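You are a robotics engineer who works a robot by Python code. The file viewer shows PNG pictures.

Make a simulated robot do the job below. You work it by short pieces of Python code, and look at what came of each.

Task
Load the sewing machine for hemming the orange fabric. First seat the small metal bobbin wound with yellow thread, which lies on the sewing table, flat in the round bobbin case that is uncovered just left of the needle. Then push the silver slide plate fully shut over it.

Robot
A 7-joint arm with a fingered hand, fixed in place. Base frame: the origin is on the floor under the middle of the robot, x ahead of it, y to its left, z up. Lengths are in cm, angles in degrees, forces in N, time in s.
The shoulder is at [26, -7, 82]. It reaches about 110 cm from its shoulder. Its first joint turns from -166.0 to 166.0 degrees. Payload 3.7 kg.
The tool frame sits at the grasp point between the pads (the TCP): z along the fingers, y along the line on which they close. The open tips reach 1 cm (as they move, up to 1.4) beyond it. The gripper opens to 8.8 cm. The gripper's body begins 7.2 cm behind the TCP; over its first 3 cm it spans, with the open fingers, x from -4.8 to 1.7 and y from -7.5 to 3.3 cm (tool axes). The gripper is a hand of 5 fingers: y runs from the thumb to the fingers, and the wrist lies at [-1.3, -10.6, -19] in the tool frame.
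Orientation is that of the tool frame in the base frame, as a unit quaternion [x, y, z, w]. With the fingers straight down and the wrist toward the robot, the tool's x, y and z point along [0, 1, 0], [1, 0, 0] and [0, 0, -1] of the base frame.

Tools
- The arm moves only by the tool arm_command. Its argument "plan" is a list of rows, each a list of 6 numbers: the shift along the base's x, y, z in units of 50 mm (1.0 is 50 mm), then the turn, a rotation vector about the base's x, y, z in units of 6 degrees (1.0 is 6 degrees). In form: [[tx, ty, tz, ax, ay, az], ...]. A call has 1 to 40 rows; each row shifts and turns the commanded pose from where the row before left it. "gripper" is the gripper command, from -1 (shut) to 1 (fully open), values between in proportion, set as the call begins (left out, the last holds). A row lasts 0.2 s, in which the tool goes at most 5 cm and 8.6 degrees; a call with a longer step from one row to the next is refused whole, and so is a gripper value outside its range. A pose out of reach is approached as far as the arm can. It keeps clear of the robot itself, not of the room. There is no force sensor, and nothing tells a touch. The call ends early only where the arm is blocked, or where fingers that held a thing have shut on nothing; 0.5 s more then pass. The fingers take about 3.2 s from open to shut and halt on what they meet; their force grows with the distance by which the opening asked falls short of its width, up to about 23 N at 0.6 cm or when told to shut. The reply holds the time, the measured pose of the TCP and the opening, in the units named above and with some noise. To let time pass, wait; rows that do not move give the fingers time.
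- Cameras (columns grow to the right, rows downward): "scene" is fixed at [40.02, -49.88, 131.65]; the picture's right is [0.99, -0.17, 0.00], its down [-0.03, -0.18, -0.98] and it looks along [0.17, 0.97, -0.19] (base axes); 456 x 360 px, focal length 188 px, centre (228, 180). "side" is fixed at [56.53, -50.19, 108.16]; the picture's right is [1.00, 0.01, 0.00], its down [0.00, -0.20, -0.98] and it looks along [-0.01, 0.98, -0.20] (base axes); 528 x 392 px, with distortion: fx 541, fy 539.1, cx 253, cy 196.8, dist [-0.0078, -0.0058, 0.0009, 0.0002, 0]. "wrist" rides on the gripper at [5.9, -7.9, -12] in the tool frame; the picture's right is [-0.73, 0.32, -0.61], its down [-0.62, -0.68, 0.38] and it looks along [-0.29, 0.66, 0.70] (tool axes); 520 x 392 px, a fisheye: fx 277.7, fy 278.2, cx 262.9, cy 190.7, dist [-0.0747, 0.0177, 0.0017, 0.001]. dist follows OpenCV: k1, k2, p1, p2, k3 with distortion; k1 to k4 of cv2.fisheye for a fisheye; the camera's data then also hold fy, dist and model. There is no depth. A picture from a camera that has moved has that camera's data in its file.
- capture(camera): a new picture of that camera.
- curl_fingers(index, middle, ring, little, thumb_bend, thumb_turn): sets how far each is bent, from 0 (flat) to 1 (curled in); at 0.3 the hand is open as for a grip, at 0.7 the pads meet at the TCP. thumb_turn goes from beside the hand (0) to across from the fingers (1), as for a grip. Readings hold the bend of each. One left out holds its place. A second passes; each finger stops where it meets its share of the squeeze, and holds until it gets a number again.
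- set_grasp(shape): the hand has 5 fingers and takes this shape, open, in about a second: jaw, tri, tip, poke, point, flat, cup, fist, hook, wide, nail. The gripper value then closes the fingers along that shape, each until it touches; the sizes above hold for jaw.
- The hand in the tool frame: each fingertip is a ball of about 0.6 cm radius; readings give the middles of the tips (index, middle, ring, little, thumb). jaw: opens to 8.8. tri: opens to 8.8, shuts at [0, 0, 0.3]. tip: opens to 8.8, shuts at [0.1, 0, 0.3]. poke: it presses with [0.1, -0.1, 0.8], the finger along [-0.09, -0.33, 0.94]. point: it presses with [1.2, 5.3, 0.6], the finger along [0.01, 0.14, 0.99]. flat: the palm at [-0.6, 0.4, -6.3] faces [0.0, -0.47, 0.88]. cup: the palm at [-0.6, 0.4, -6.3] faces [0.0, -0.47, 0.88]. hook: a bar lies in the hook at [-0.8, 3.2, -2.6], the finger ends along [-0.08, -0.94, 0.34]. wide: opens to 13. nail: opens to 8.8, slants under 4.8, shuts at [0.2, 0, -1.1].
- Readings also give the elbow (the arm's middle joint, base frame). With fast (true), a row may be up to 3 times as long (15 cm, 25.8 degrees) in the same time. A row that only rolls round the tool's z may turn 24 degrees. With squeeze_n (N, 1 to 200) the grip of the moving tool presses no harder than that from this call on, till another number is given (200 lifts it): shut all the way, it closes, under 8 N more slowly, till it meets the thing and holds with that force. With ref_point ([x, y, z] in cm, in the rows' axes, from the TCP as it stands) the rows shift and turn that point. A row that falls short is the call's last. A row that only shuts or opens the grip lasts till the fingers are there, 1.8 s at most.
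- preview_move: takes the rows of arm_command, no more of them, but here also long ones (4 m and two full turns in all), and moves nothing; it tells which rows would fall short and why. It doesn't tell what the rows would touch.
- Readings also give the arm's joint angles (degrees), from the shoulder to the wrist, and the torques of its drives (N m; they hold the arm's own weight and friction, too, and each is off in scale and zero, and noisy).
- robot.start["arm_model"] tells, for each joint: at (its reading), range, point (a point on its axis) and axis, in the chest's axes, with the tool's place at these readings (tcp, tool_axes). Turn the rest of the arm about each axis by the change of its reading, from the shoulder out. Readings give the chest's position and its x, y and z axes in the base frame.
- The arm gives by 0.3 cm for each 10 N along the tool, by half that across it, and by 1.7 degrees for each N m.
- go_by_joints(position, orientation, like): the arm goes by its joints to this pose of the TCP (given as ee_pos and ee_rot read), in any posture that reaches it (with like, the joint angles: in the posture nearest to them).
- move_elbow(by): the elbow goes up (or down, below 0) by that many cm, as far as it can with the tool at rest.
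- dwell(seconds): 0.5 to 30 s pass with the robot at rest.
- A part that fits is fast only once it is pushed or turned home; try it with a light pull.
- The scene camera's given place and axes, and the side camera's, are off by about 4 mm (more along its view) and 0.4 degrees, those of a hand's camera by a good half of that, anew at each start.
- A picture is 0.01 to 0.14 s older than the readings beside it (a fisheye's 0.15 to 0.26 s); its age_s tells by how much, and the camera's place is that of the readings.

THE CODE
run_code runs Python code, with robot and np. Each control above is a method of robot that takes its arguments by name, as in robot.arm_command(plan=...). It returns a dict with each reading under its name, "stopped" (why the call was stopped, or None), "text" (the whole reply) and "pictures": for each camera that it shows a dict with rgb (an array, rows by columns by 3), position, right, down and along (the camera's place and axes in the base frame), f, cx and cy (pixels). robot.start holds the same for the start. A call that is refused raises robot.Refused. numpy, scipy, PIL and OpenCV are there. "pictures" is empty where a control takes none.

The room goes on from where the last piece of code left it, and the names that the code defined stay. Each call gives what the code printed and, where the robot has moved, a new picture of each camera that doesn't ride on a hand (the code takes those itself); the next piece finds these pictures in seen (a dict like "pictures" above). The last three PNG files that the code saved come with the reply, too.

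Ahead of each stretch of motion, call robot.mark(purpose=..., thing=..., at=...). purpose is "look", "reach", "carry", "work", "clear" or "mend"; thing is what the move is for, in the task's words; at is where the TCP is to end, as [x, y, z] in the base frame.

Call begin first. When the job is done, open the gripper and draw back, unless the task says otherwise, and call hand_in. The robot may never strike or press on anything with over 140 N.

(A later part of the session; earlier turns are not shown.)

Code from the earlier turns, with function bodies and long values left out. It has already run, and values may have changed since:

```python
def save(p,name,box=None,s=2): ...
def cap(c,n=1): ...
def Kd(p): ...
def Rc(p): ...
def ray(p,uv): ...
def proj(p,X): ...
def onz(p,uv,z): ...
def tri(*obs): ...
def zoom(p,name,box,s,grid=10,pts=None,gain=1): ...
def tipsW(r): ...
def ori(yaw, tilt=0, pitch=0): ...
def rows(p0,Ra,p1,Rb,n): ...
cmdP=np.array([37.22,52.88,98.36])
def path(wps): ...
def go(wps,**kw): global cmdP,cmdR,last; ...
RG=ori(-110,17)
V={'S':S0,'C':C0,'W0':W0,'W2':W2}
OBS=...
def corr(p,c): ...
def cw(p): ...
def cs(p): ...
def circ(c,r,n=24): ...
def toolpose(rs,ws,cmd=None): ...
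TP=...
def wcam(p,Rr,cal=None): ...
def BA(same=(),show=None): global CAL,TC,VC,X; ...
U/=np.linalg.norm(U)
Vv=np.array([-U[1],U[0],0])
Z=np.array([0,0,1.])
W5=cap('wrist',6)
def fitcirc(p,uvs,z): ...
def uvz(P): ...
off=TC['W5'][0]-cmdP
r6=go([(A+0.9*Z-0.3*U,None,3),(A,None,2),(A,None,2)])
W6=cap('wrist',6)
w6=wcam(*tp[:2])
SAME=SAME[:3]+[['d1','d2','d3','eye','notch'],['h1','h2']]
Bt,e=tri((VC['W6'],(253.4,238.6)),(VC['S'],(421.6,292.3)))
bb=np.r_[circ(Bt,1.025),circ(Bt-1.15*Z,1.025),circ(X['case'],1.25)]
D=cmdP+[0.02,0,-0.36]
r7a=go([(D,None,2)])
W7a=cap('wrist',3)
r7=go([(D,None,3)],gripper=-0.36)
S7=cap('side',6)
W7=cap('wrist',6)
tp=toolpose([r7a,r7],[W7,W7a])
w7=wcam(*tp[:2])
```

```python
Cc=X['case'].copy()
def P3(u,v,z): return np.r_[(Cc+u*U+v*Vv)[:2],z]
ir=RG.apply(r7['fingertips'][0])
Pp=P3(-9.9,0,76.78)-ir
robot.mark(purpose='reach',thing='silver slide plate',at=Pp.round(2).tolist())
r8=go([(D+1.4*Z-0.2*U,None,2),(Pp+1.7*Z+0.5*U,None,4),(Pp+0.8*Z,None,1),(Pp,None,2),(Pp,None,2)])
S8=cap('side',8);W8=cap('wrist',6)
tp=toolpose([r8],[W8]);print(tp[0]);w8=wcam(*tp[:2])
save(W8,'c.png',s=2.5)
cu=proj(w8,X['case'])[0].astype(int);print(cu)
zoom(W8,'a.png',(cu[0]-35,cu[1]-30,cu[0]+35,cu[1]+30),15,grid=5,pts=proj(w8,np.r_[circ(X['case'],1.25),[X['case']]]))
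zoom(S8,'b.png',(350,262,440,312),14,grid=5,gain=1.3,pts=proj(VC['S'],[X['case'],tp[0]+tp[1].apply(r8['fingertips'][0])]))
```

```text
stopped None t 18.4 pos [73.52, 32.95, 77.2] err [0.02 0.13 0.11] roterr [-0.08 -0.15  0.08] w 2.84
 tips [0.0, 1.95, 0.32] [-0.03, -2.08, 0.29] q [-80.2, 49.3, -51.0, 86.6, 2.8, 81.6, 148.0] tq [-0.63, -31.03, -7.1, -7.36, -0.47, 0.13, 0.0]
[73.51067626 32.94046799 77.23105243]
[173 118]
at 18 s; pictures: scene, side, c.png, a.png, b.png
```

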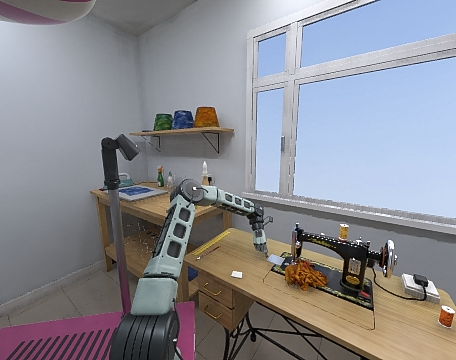

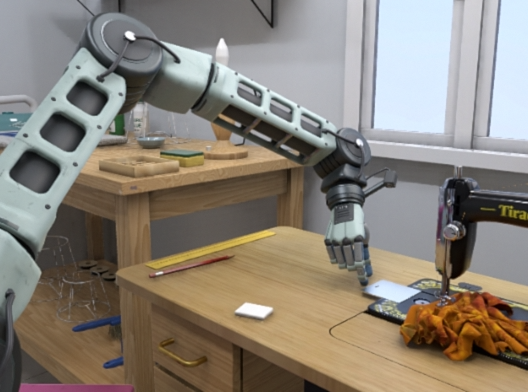

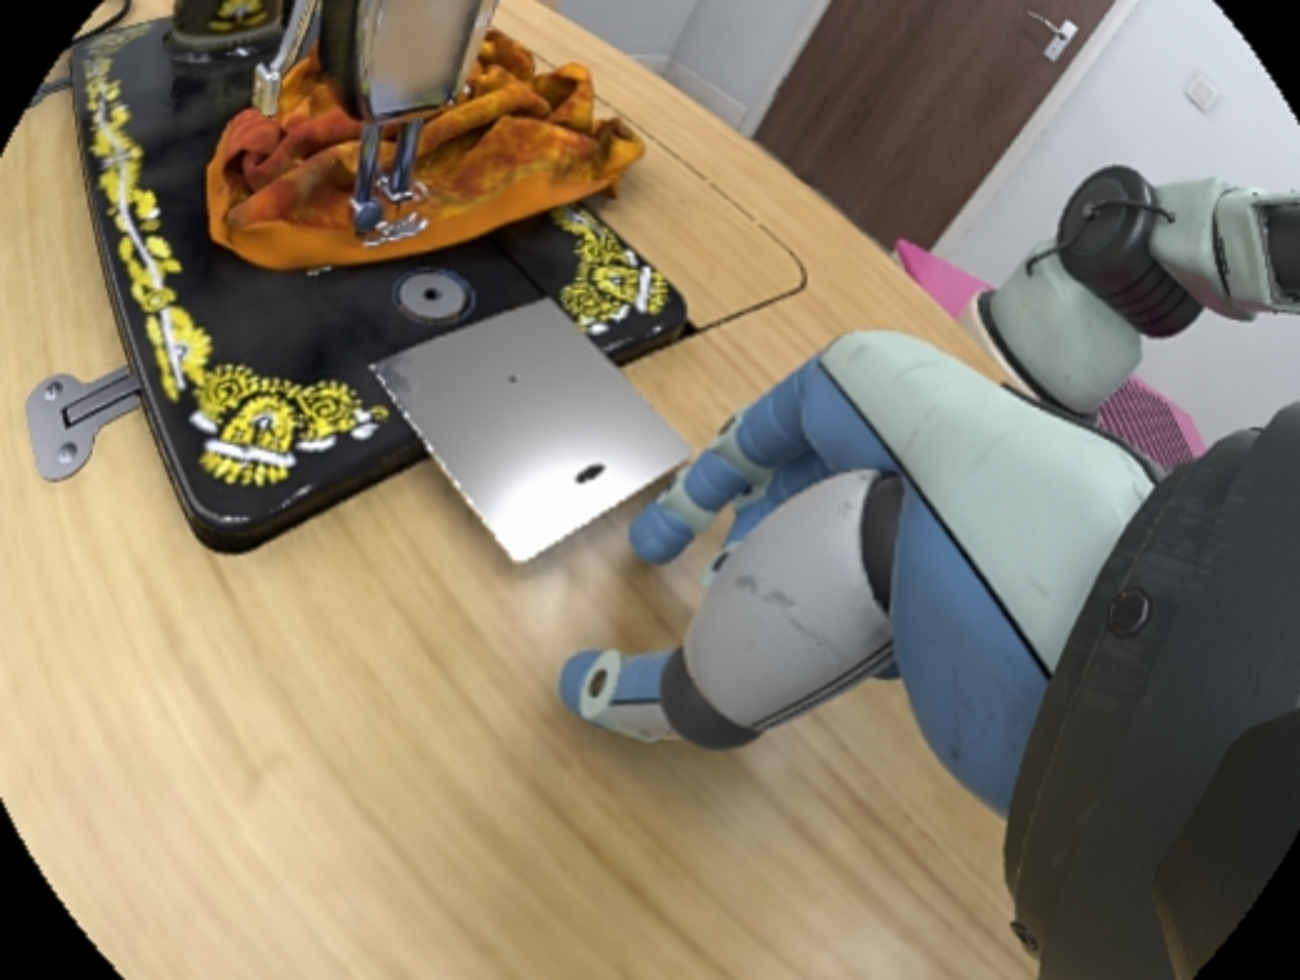

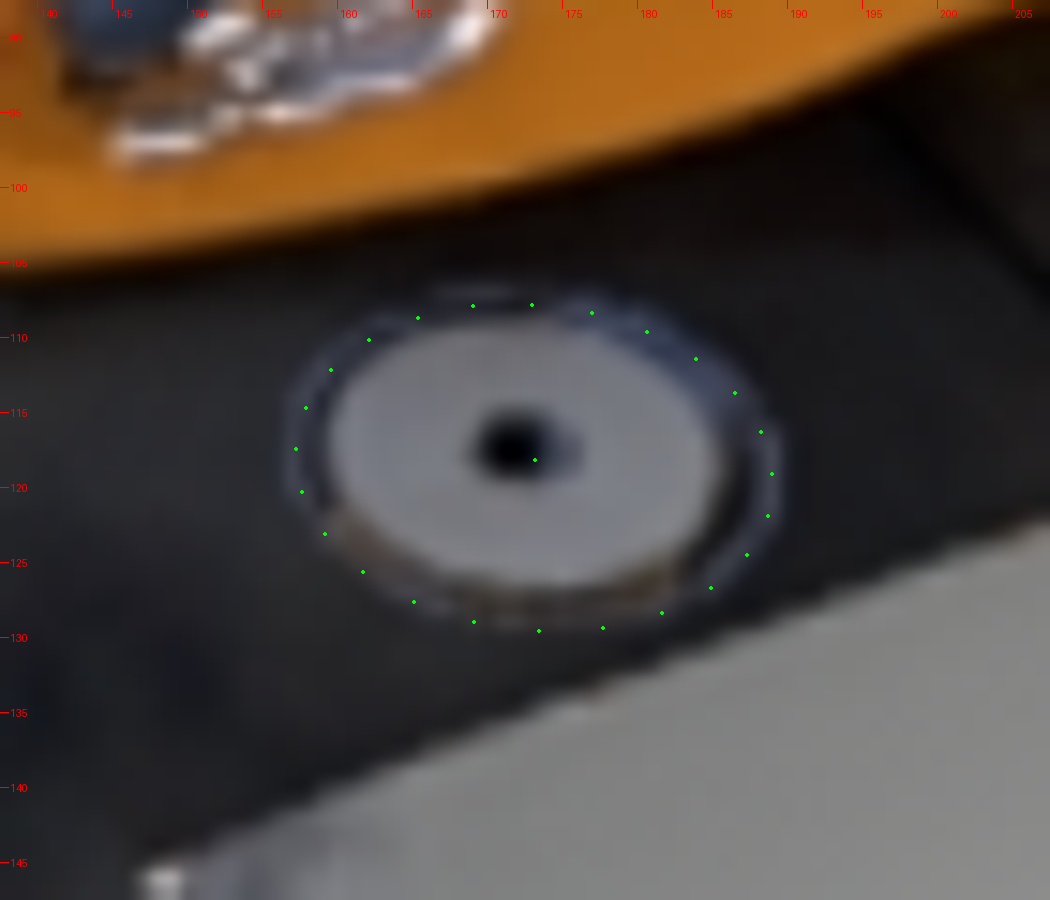

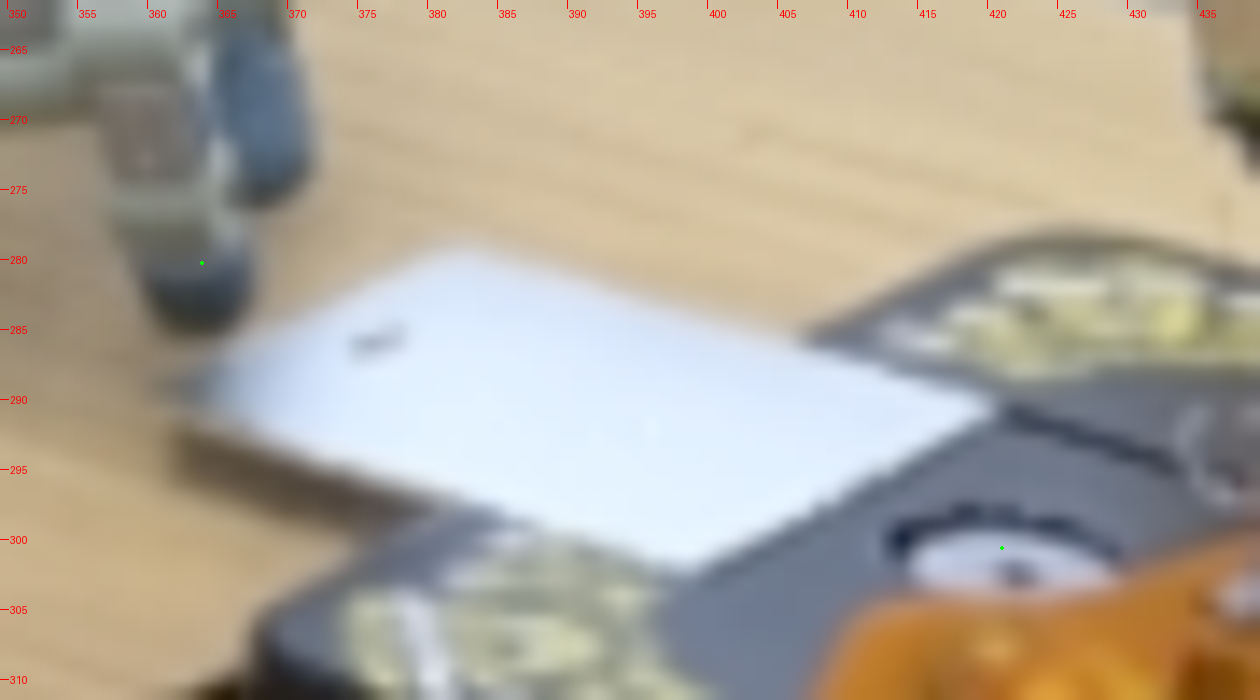

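```python
V['W8']=W8;TP['W8']=toolpose([r8],[W8]);V['W7']=W7;TP['W7']=toolpose([r7a,r7],[W7,W7a])
c,e=fitcirc(w8,[(169,107),(178,107.6),(186,112.3),(189,119),(185,126.3),(176,129),(167,128.1),(160,124),(157,117.5),(160,110.8)],76.5);print(c,e)
OBS['case']['W8']=tuple(proj(w8,[c[0],c[1],76.5])[0])
c,e=fitcirc(w7,[(244,228),(249,229),(260,236),(264,241),(266.7,249),(265.5,257),(230,256),(227,249),(226.7,243)],76.5);print(c,e)
OBS['case']['W7']=tuple(proj(w7,[c[0],c[1],76.5])[0])
OBS['seat']={'W7':(245,245.2),'W8':(172.4,117.4),'S':(421.7,302.2)}
BA(SAME,show=['case','seat','pl1','pl2','pl3','pl4','notch'])
print('seat',uvz(X['seat']))
print('needle plate',uvz(onz(VC['W6'],(180,240.5),76.68)),uvz(onz(VC['W6'],(186,238.5),76.68)),uvz(onz(VC['W8'],(124,109),76.68)))
zoom(W8,'a.png',(110,85,230,155),10,grid=5,gain=1.6,pts=proj(VC['W8'],np.r_[circ(X['seat'],1.025),[P3(u,v,76.68) for u in(2,) for v in(-3.2,3.2)]]))
zoom(W8,'b.png',(70,110,300,240),5,gain=1.4,pts=proj(VC['W8'],[X[k] for k in SAME[2]]+[P3(-4.6,v,z) for v in range(-9,10) for z in (75.92,76.68)]))
zoom(W6,'c.png',(160,215,215,265),18,grid=5,gain=1.6,pts=proj(VC['W6'],[P3(u,3.2,76.68) for u in (0,1,2,3)]))
```

```text
[79.9540926  23.91184251  1.27982656] 0.02420417132996744
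[79.95210156 23.97993394  1.26356022] 0.030218416407624238
cost 31.72937237488387 {'S': array([-0.28, -0.05,  0.04, -0.45, -0.09,  0.19]), 'C': array([-0.12,  0.13,  0.05, -0.11, -0.07,  0.3 ]), 'W': array([ 0.1 ,  0.15, -0.15, -0.02,  0.03,  0.12])}
pl1 [71.62 27.81 76.67] [0.05 0.05 0.06] {'S': (-0.8, -0.3), 'C': (-0.1, -0.1), 'W2': (0.2, -0.1), 'W3': (-0.6, -0.0), 'W6': (-0.1, -0.2)}
pl2 [76.11 32.28 76.69] [0.05 0.05 0.06] {'S': (0.2, 0.3), 'C': (-0.2, 0.2), 'W2': (0.4, -0.6), 'W5': (0.0, 0.0), 'W6': (0.0, 0.5)}
pl3 [80.96 27.54 76.69] [0.05 0.06 0.07] {'S': (-0.0, -0.0), 'C': (-0.1, 0.2), 'W5': (0.3, 0.1), 'W6': (-0.3, -0.0)}
pl4 [76.41 22.9  76.69] [0.07 0.07 0.06] {'S': (0.3, -0.1), 'C': (-0.1, 0.1), 'W2': (0.2, 0.2)}
notch [74.59 29.35 76.68] [0.05 0.05 0.06] {'S': (0.2, -0.0), 'W2': (0.0, 0.1), 'W5': (0.1, 0.1), 'W6': (-0.1, -0.1)}
case [79.94 23.98 76.51] [0.05 0.06 0.07] {'S': (0.0, -0.0), 'W2': (-0.1, 0.0), 'W5': (0.0, -0.1), 'W8': (-0.0, 0.1), 'W7': (0.0, 0.0)}
seat [80.01 23.79 76.34] [0.05 0.06 0.08] {'W7': (0.1, -0.0), 'W8': (0.0, 0.0), 'S': (0.2, -0.0)}
[('S', [0.1, 0.2]), ('S', [0.5, -0.1]), ('W2', [0.3, 0.6]), ('W2', [1.5, -1.4]), ('S', [-0.2, 0.8]), ('S', [0.6, 0.4]), ('W0', [-0.7, 1.3]), ('W0', [0.2, -1.4]), ('S', [0.1, -0.3]), ('S', [0.2, -0.3]), ('S', [0.3, -0.8])]
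{'W0': (array([37.16, 52.95, 98.39]), array([ 0.01, -0.01,  0.04])), 'W2': (array([54.52, 31.09, 86.85]), array([ 0.03, -0.01, -0.07])), 'W3': (array([55.92, 27.84, 79.01]), array([-0.01, -0.01,  0.03])), 'W5': (array([77.42, 26.6 , 80.31]), array([-0.04, -0.01,  0.01])), 'W6': (array([79.9 , 24.07, 77.8 ]), array([ 0.05,  0.03, -0.03])), 'W8': (array([73.5 , 32.96, 77.21]), array([-0.01,  0.02, -0.02])), 'W7': (array([79.94, 24.  , 77.63]), array([-0.01,  0.  ,  0.  ]))}
seat [ 0.19 -0.08 -0.17]
needle plate [2.47 3.13 0.17] [2.38 2.75 0.17] [2.5  3.12 0.17]
at 18 s; pictures: a.png, b.png, c.png
```

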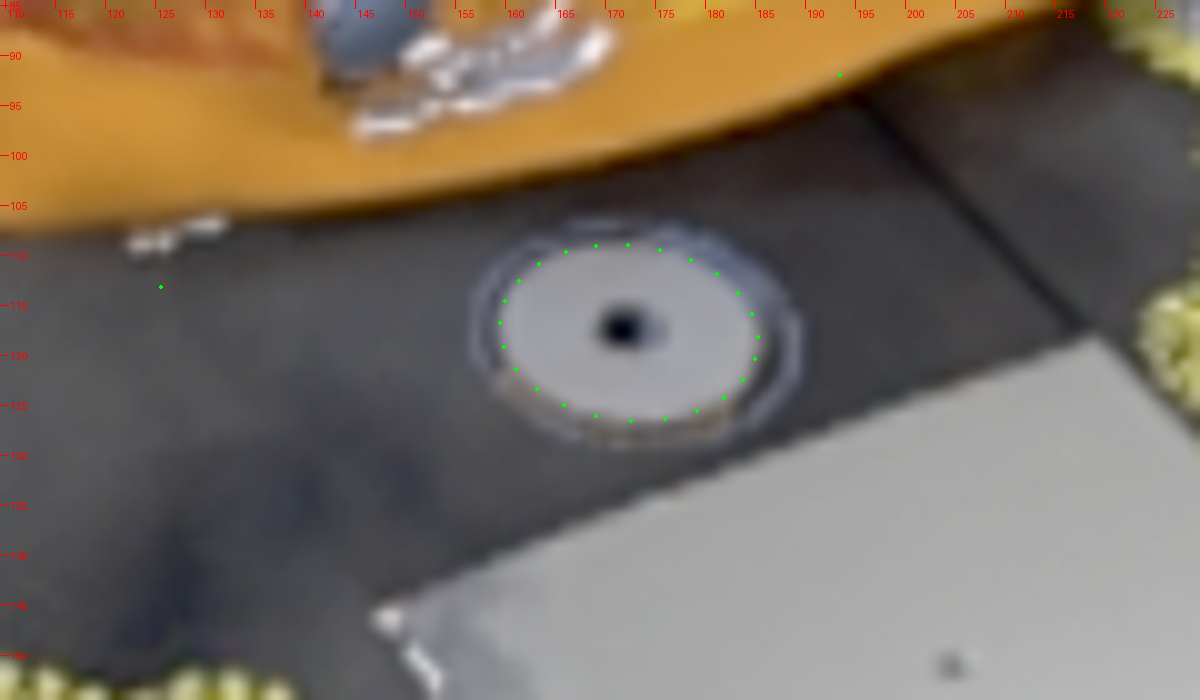

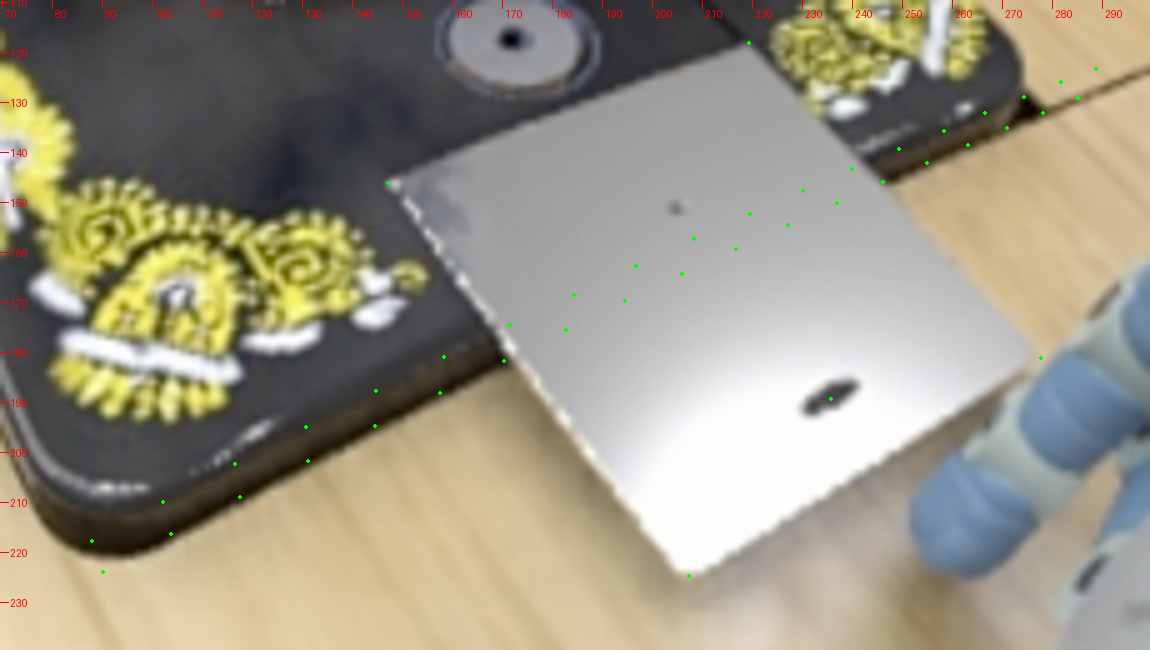

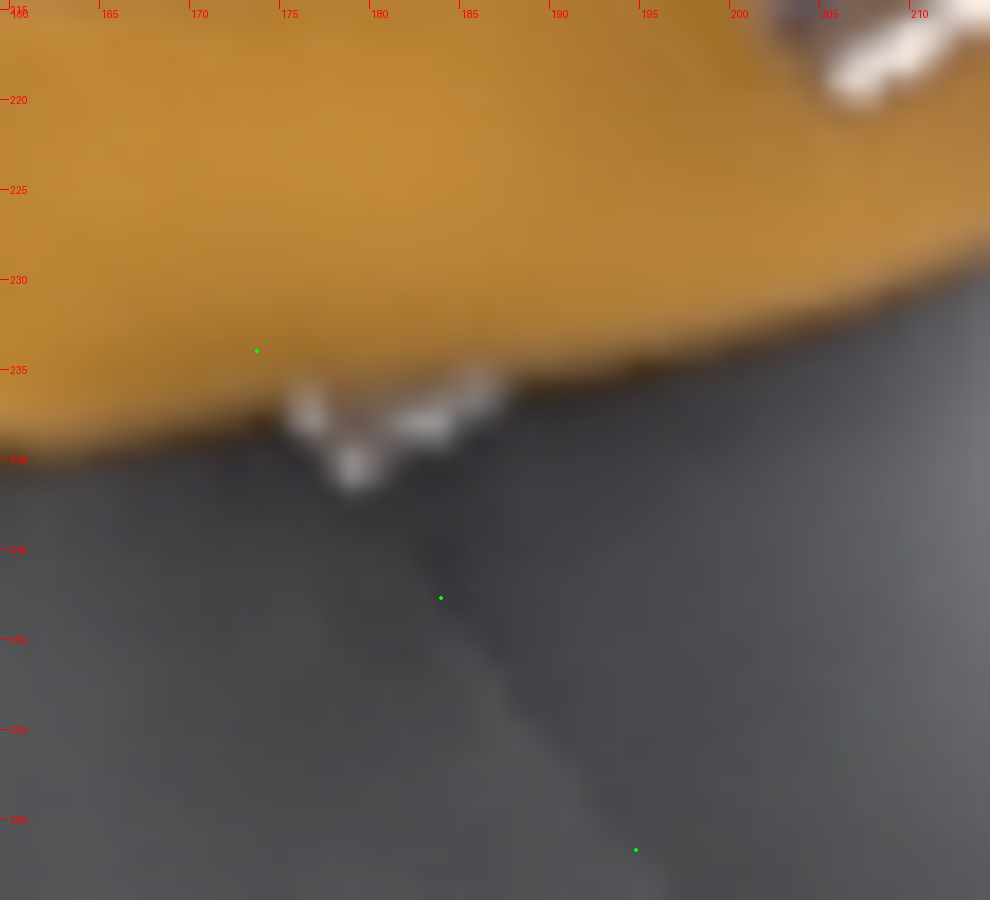

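```python
E=cmdP+5.2*U+0.08*Z
robot.mark(purpose='work',thing='silver slide plate',at=E.round(2).tolist())
r9=go([(E-0.6*U,None,8),(E,None,2),(E,None,2)])
S9=cap('side',8);W9=cap('wrist',6)
tp=toolpose([r9],[W9]);print(tp[0]);w9=wcam(*tp[:2])
print('tip',uvz(tp[0]+tp[1].apply(r9['fingertips'][0])))
save(W9,'c.png',s=2.5)
pp=[X[k]+4.17*U for k in SAME[2]]+[X[k] for k in('d1','d2','d3')]
zoom(W9,'a.png',(110,130,310,290),6,gain=1.4,pts=proj(w9,pp))
zoom(S9,'b.png',(360,262,450,317),14,grid=5,gain=1.3,pts=proj(VC['S'],pp))
```

```text
stopped None t 21.0 pos [77.1, 29.4, 77.28] err [-0.08  0.26  0.11] roterr [ 0.03  0.17 -0.26] w 2.72
 tips [-0.06, 1.85, 0.3] [-0.03, -2.08, 0.29] q [-76.3, 49.2, -51.5, 86.9, 1.9, 79.6, 144.7] tq [4.08, -30.49, -10.11, -7.11, -1.7, -0.81, 0.14]
[77.03596216 29.39585043 77.33962337]
tip [-5.08  0.11  0.53]
at 21 s; pictures: scene, side, c.png, a.png, b.png
```

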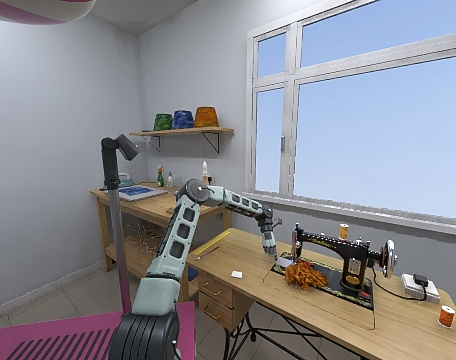

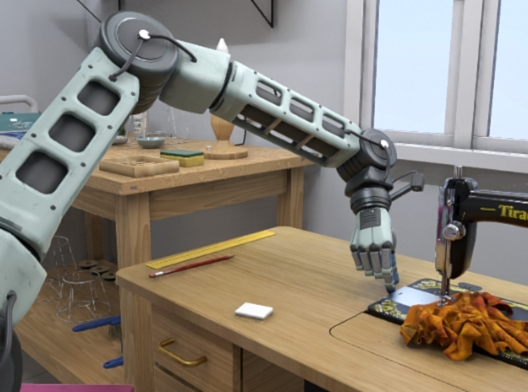

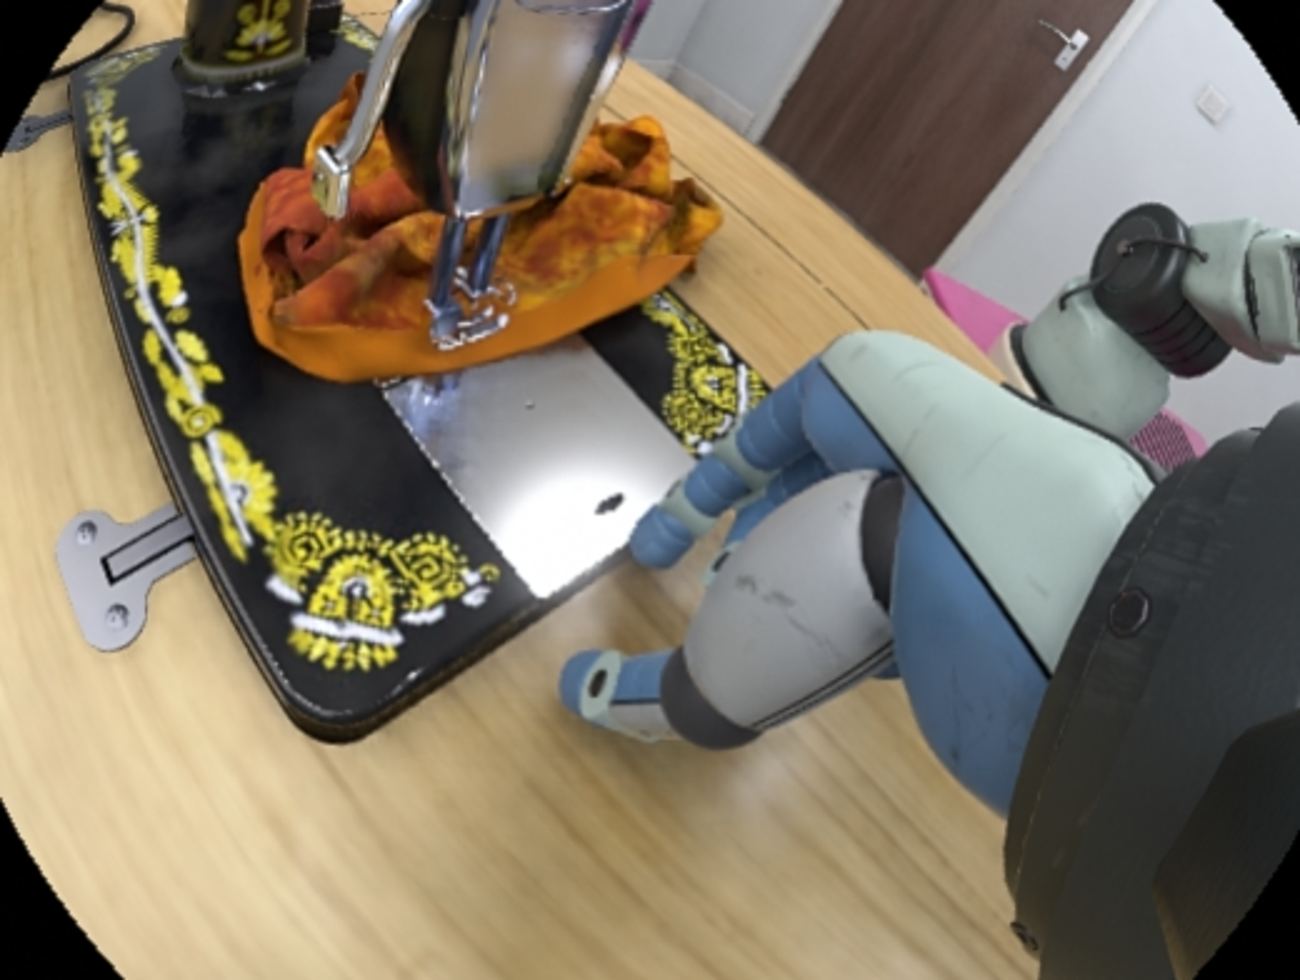

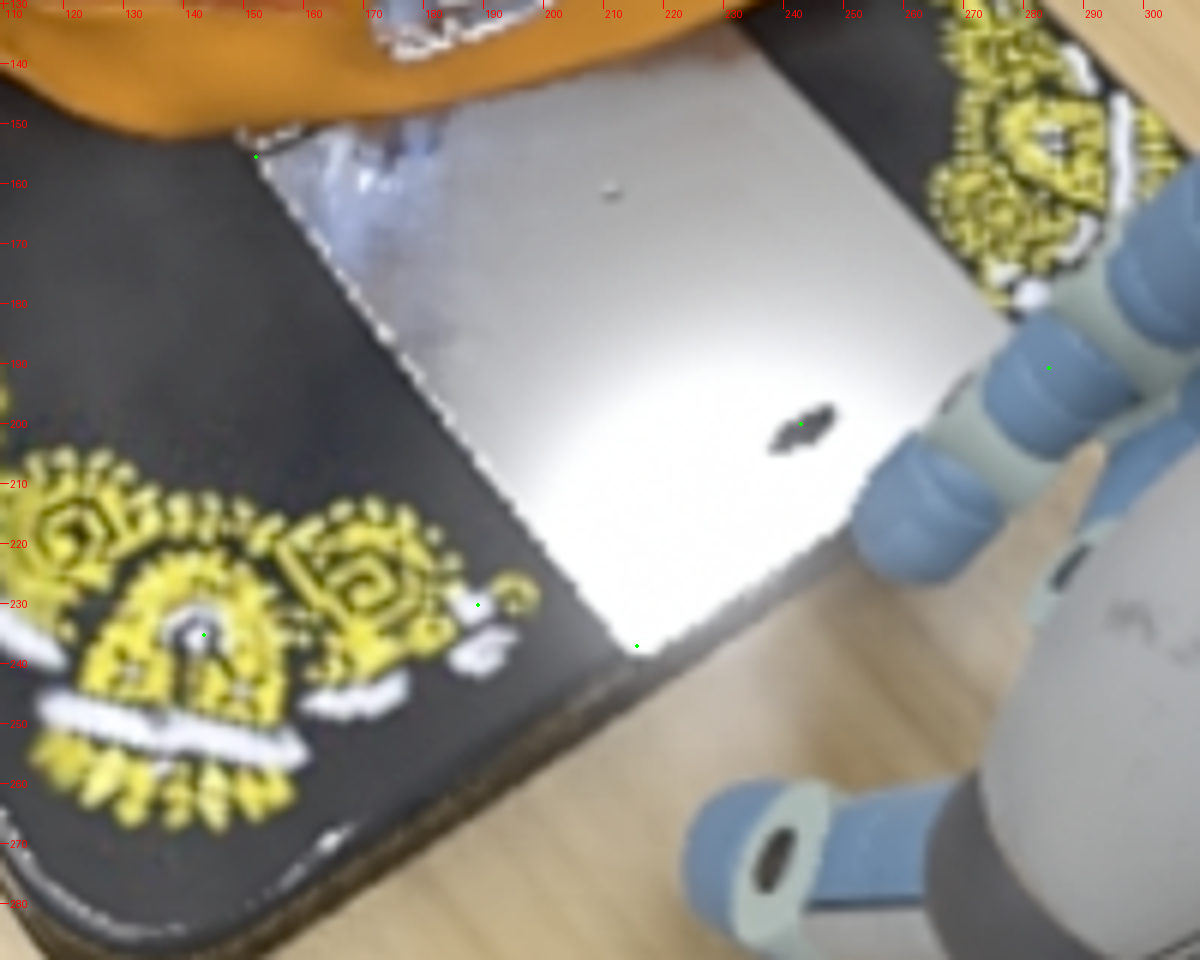

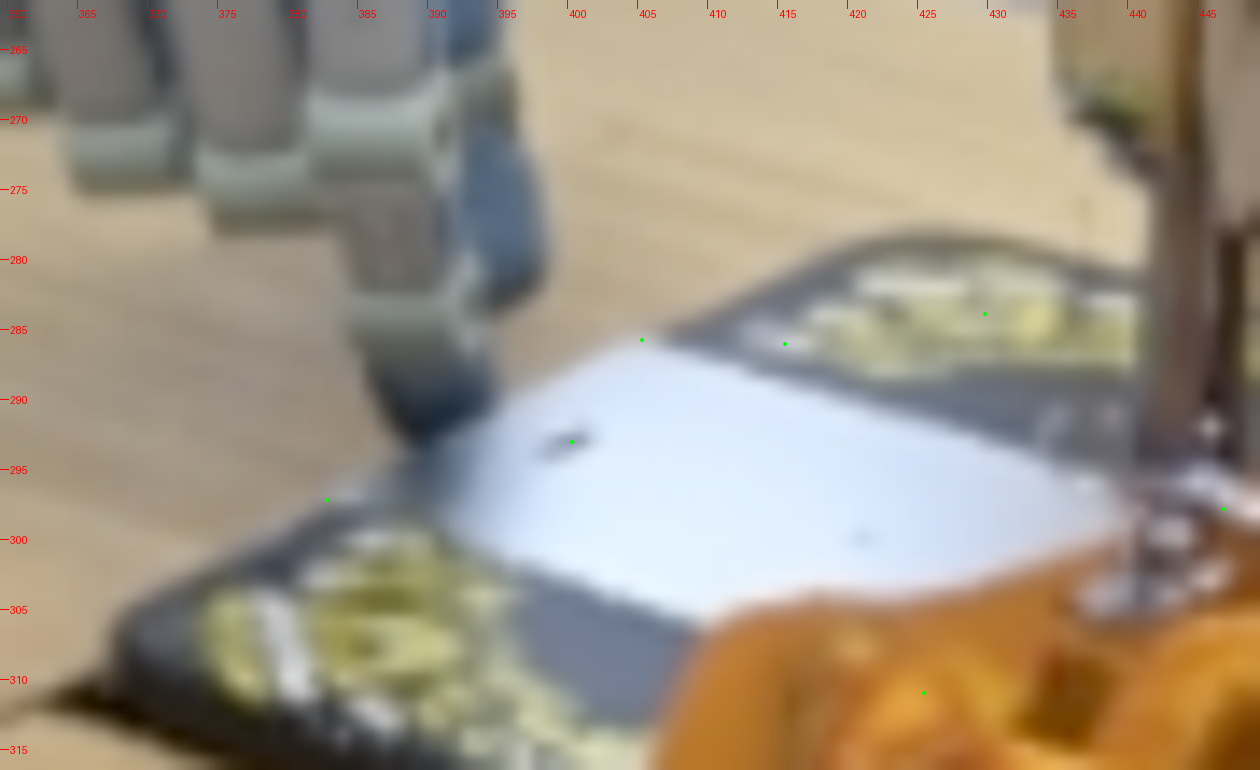

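```python
W9=cap('wrist',16)
V['W9']=W9;TP['W9']=toolpose([r9],[W9])
zoom(W9,'a.png',(140,140,175,170),30,grid=5,gain=1.4)
zoom(W9,'b.png',(180,190,270,265),13,grid=5,gain=1.2)
zoom(W9,'c.png',(15,150,160,270),7,grid=10,gain=1.2,pts=proj(w9,[X[k] for k in('d1','d2','h1','h2')]))
np.set_printoptions(linewidth=200)
print(W9['rgb'][148:161,147:166].mean(2).astype(int))
```

```text
[[ 76  77  76  76  77  77  77  78  78  79  77  76  76  76  75  78  80  80  80]
 [ 72  72  70  70  70  70  71  70  70  68  66  66  68  65  64  66  67  67  66]
 [ 65  63  63  65  59  59  59  58  56  55  56  67  77  63  49  44  43  45  54]
 [ 47  46  62  80  55  47  45  45  49  70  76  86  93  56  32  36  56  75  90]
 [ 33  36  67  92  61  51  64  62  73 128 133 113  88  42  39  66 108 134 143]
 [ 26  30  55  77  68  80 132 117  82  81  71  59  59  69  90 111 144 150 165]
 [ 31  29  33  49  61  80 131 107  65  48  50  63  81  97 105 113 128 139 174]
 [ 34  33  29  28  32  41  64  56  60  70  90 103 109 115 115 113 118 136 180]
 [ 35  34  31  27  26  49  89 107 114 110 126 126 121 123 125 125 121 141 185]
 [ 36  34  32  29  27  37  92 165 134 122 130 132 130 128 132 140 128 153 191]
 [ 36  36  34  32  28  31  86 170 143 130 132 133 137 140 142 148 142 179 198]
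 [ 37  37  35  34  31  30  65 126 131 130 131 131 137 139 135 140 149 182 189]
 [ 37  37  36  34  33  30  33  61  99 125 128 128 133 131 124 133 151 176 174]]
at 21 s; pictures: a.png, b.png, c.png
```

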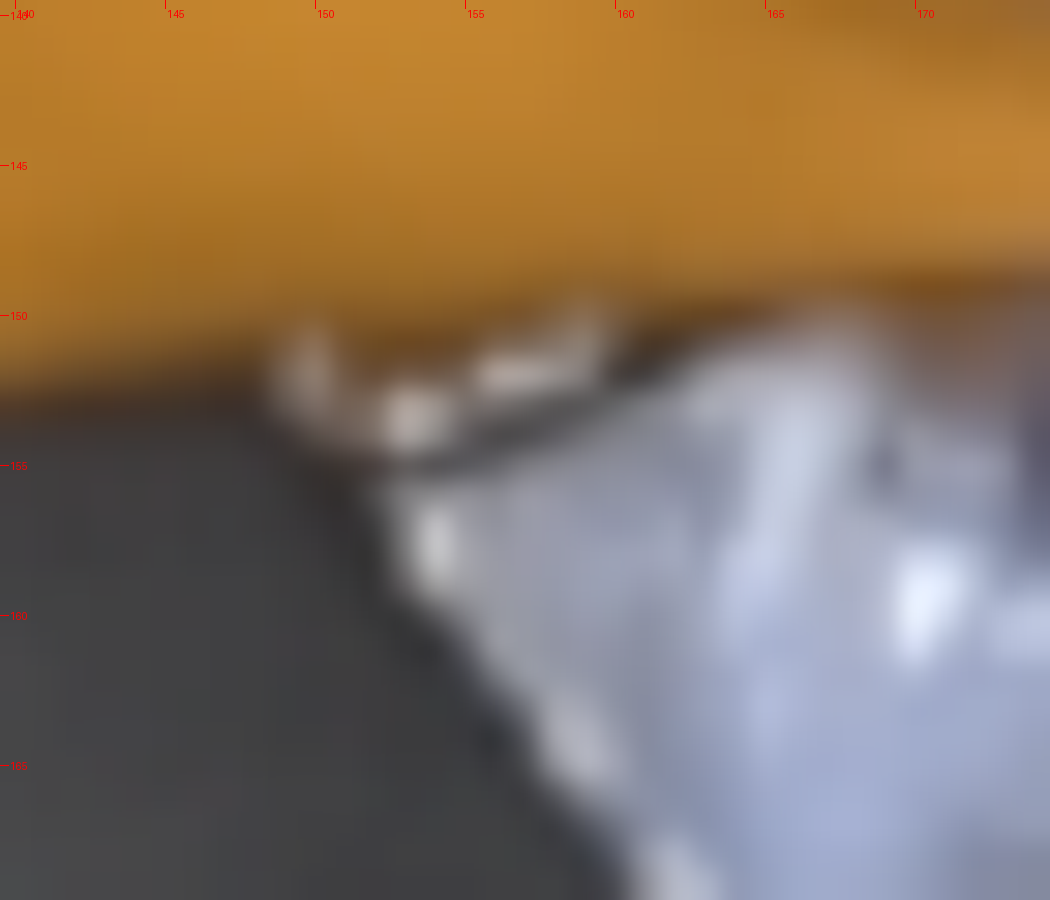

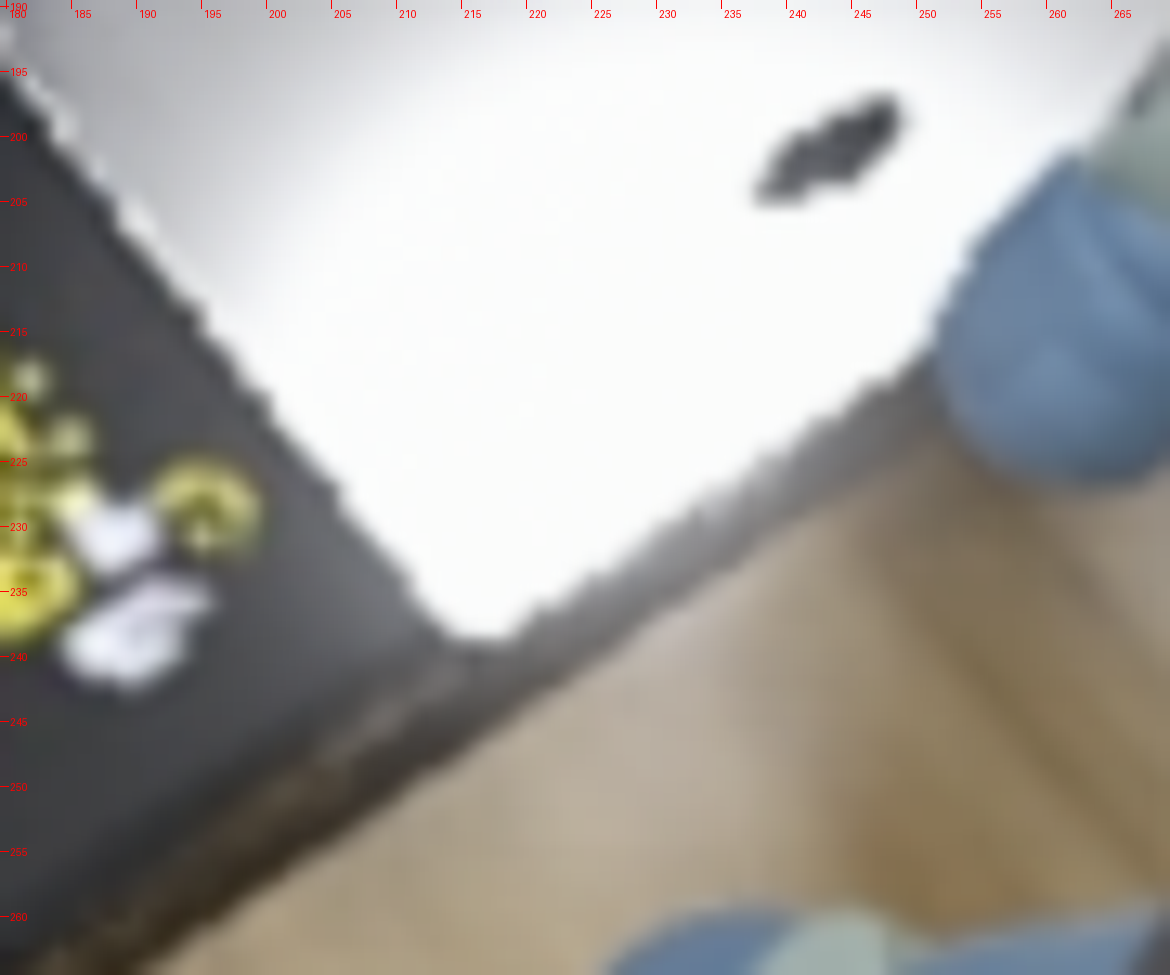

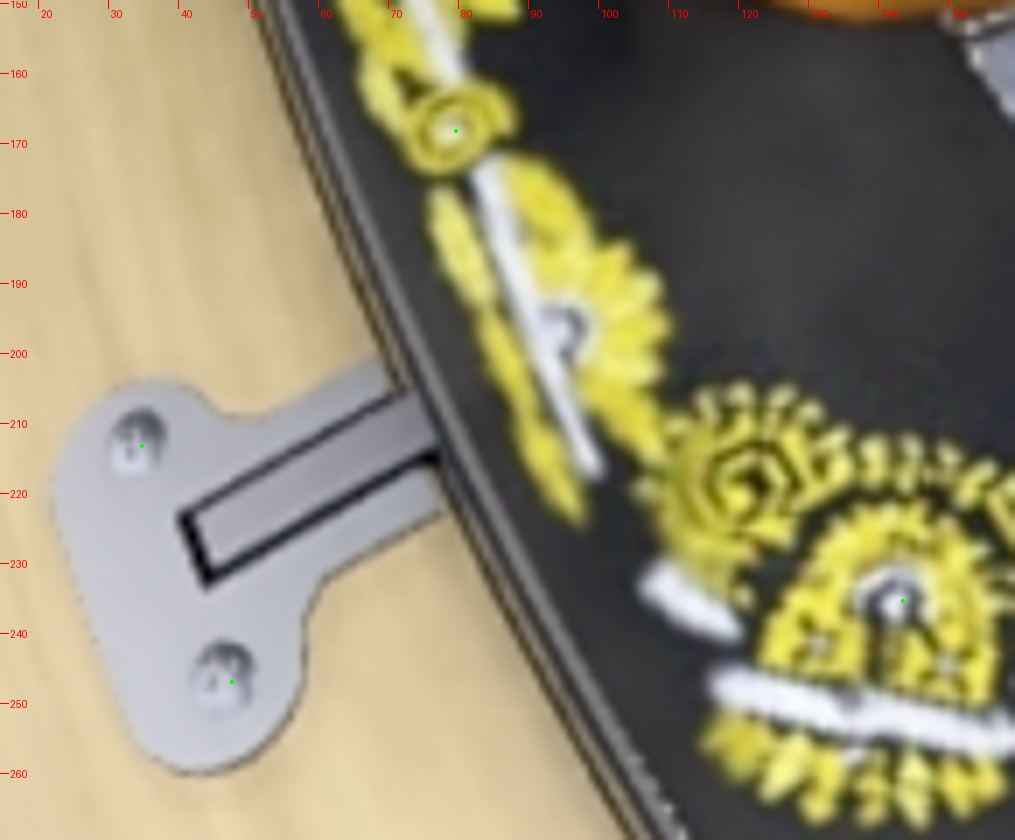

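```python
E2=cmdP+0.25*U-0.04*Z
robot.mark(purpose='work',thing='silver slide plate',at=E2.round(2).tolist())
r10=go([(E2,None,1),(E2,None,2)])
S10=cap('side',8);W10=cap('wrist',16)
zoom(W10,'a.png',(140,140,175,170),30,grid=5,gain=1.4)
zoom(W10,'b.png',(180,190,270,265),13,grid=5,gain=1.2)
zoom(S10,'c.png',(360,262,450,317),14,grid=5,gain=1.3,pts=proj(VC['S'],pp))
print(W10['rgb'][148:161,147:166].mean(2).astype(int))
```

```text
stopped None t 22.1 pos [77.11, 29.35, 77.3] err [-0.25  0.39  0.17] roterr [-0.04  0.42 -0.28] w 2.6
 tips [-0.16, 1.84, 0.32] [-0.03, -2.08, 0.29] q [-76.1, 49.3, -51.4, 86.8, 2.0, 79.8, 144.6] tq [8.14, -29.01, -12.09, -6.0, -2.48, -1.63, 0.22]
[[ 78  77  77  78  79  79  80  81  82  82  81  80  80  81  83  84  85  85  85]
 [ 74  73  72  71  72  73  73  74  73  72  70  69  71  77  72  73  75  74  74]
 [ 70  67  65  63  62  62  62  60  57  55  54  59  78  96  59  48  50  49  55]
 [ 55  50  51  56  46  45  46  42  43  62  70  77  95 100  45  33  57  77  96]
 [ 36  37  64  89  62  47  54  54  73 116 130 127 106  58  37  62 106 142 165]
 [ 25  29  62  97  92  65  77  93 121  99  75  69  69  70  86 114 142 171 193]
 [ 28  26  39  76  99  73  70  81 104  77  69  82  95 100 104 116 131 152 186]
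 [ 33  31  28  40  59  59  36  44  68  93 112 125 127 118 109 115 123 141 182]
 [ 34  33  31  29  32  36  50  81 113 134 136 132 128 121 114 119 125 141 184]
 [ 34  33  32  30  29  49  90 116 126 130 129 129 128 125 124 127 129 157 193]
 [ 36  35  34  31  31  48  94 144 128 127 129 131 137 141 141 144 148 193 207]
 [ 37  36  35  34  32  36  75 133 123 129 131 132 139 141 138 144 161 203 204]
 [ 38  37  36  36  35  33  48  82 106 139 138 132 135 134 130 142 167 203 196]]
at 22 s; pictures: scene, side, a.png, b.png, c.png
```

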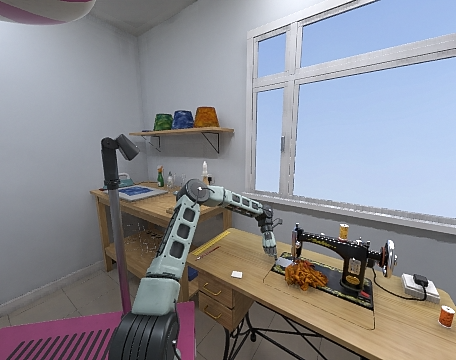

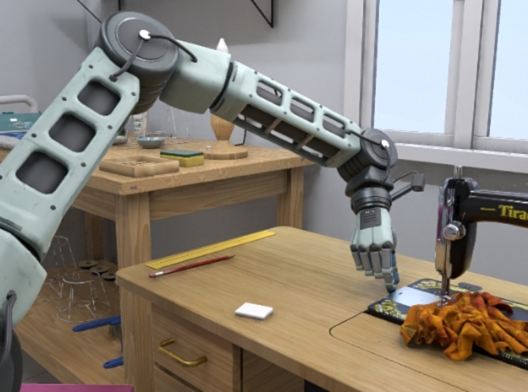

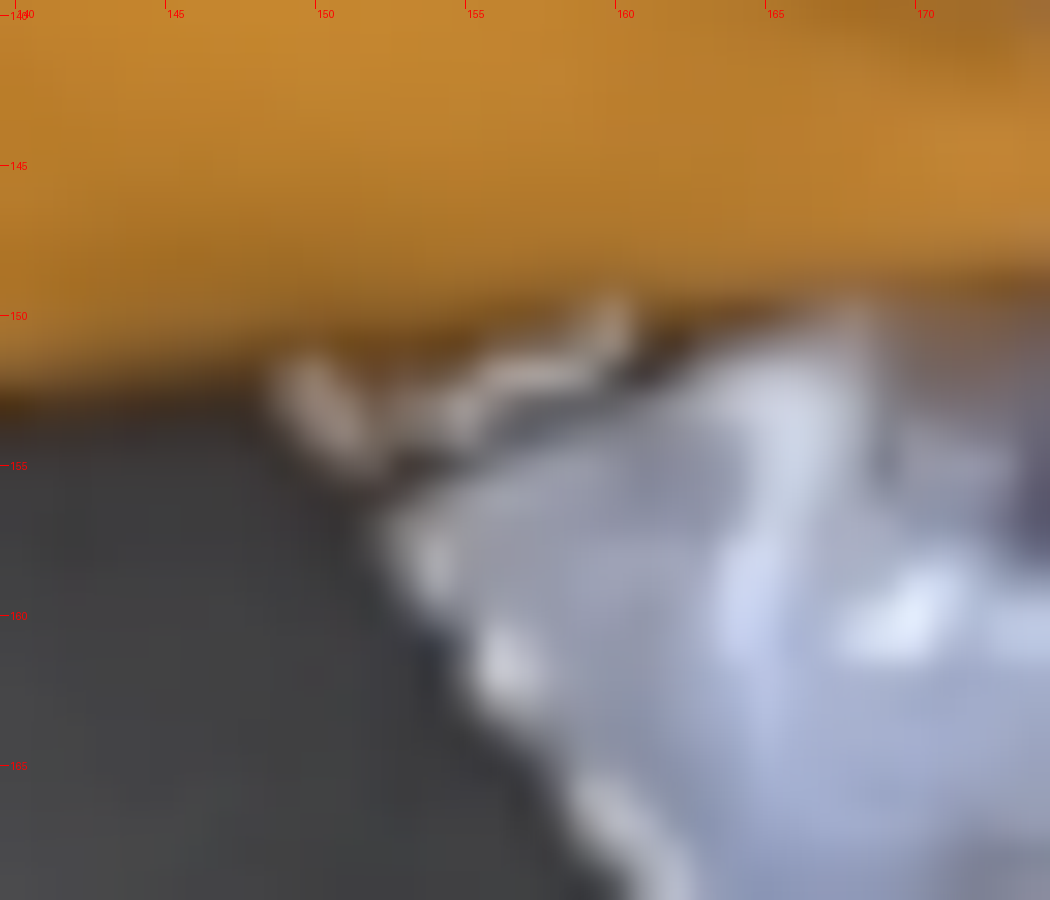

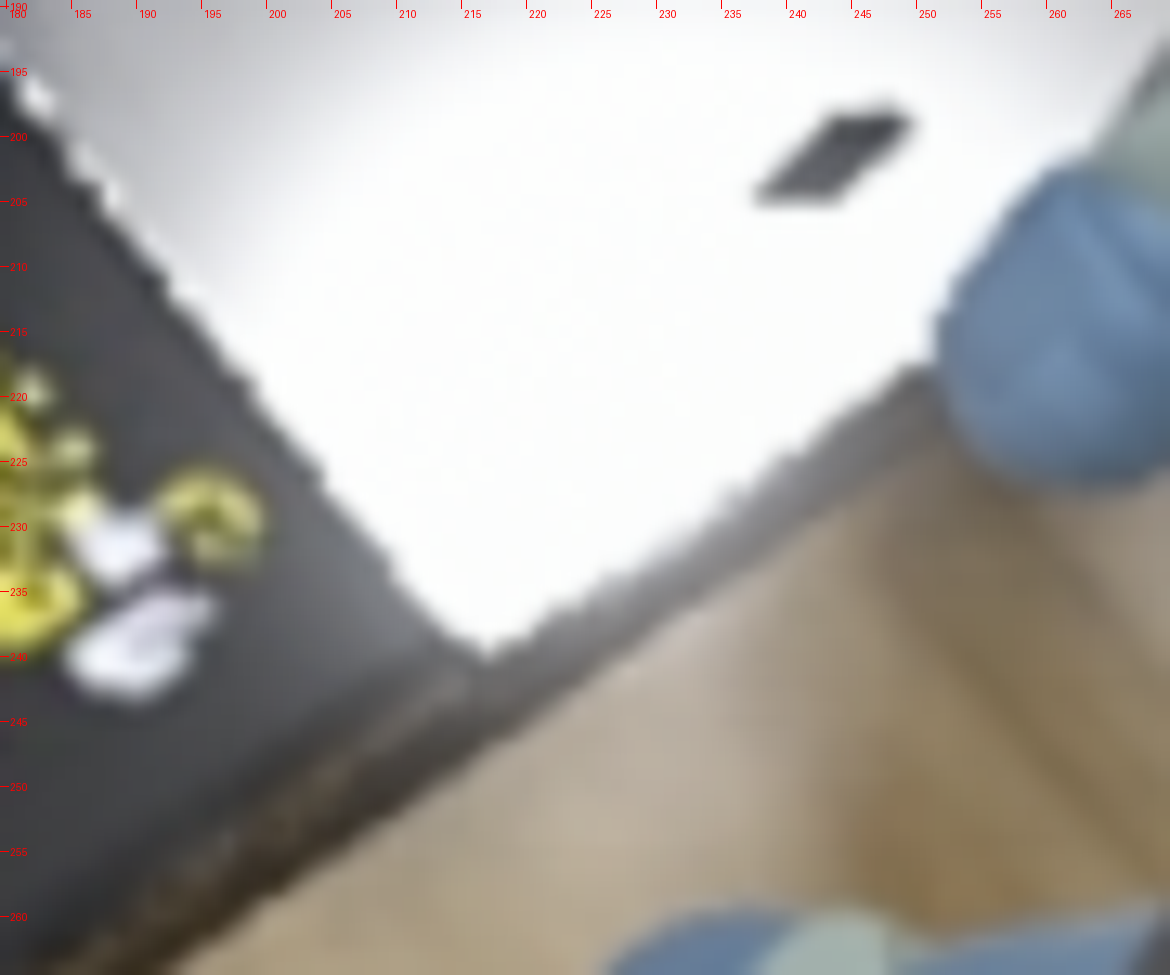

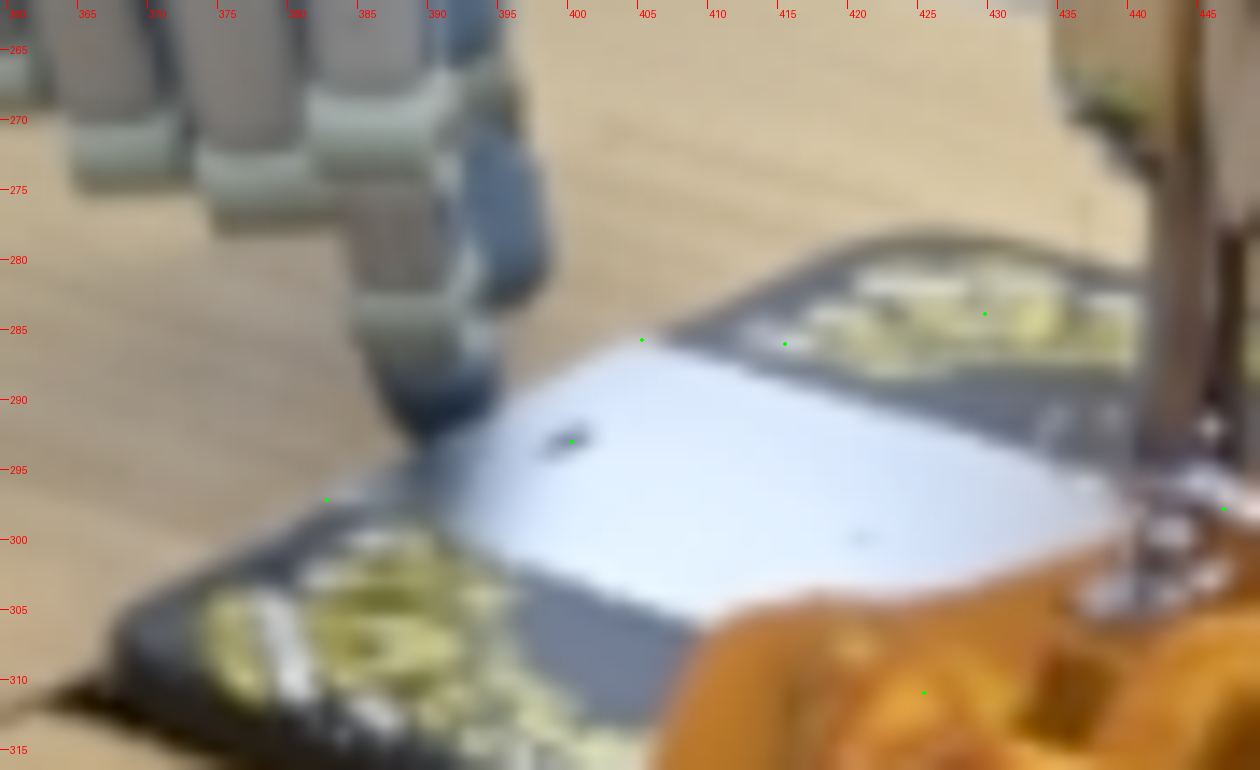

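```python
F=cmdP-9*U+11*Z
robot.mark(purpose='clear',thing='silver slide plate',at=F.round(2).tolist())
wp=[(cmdP-1.2*U+0.3*Z,None,1),(cmdP-2.8*U+1.8*Z,None,1),(F,None,6)]
print(robot.preview_move(plan=path(wp)[0])['text'])
r11=go(wp,gripper=1)
S11=cap('side',8);W11=cap('wrist',8)
save(W11,'a.png',s=2.5)
zoom(S11,'b.png',(350,255,470,335),10,pts=proj(VC['S'],pp[:5]))
tp=toolpose([r11],[W11]);cu=proj(wcam(*tp[:2]),X['case']-U)[0].astype(int)
zoom(W11,'c.png',(cu[0]-55,cu[1]-45,cu[0]+55,cu[1]+45),10,gain=1.3)
```

```text
every row is in reach
fingertips at the last pose, as now bent (base frame): [[70.4, 33.6, 87.9], [69.4, 36.2, 91.8], [68.0, 37.0, 92.0], [67.0, 37.5, 92.3], [71.8, 37.2, 87.9]]
stopped None t 24.3 pos [70.88, 35.44, 88.28] err [-0.11  0.11  0.15] roterr [-0.06 -0.04  0.08] w 8.6
 tips [-0.01, 4.78, 0.22] [-0.01, -5.05, 0.14] q [-83.2, 43.6, -53.5, 79.4, -0.2, 94.2, 147.4] tq [-0.3, -29.69, -6.45, -7.81, -0.49, 0.09, -0.02]
at 24 s; pictures: scene, side, a.png, b.png, c.png
```

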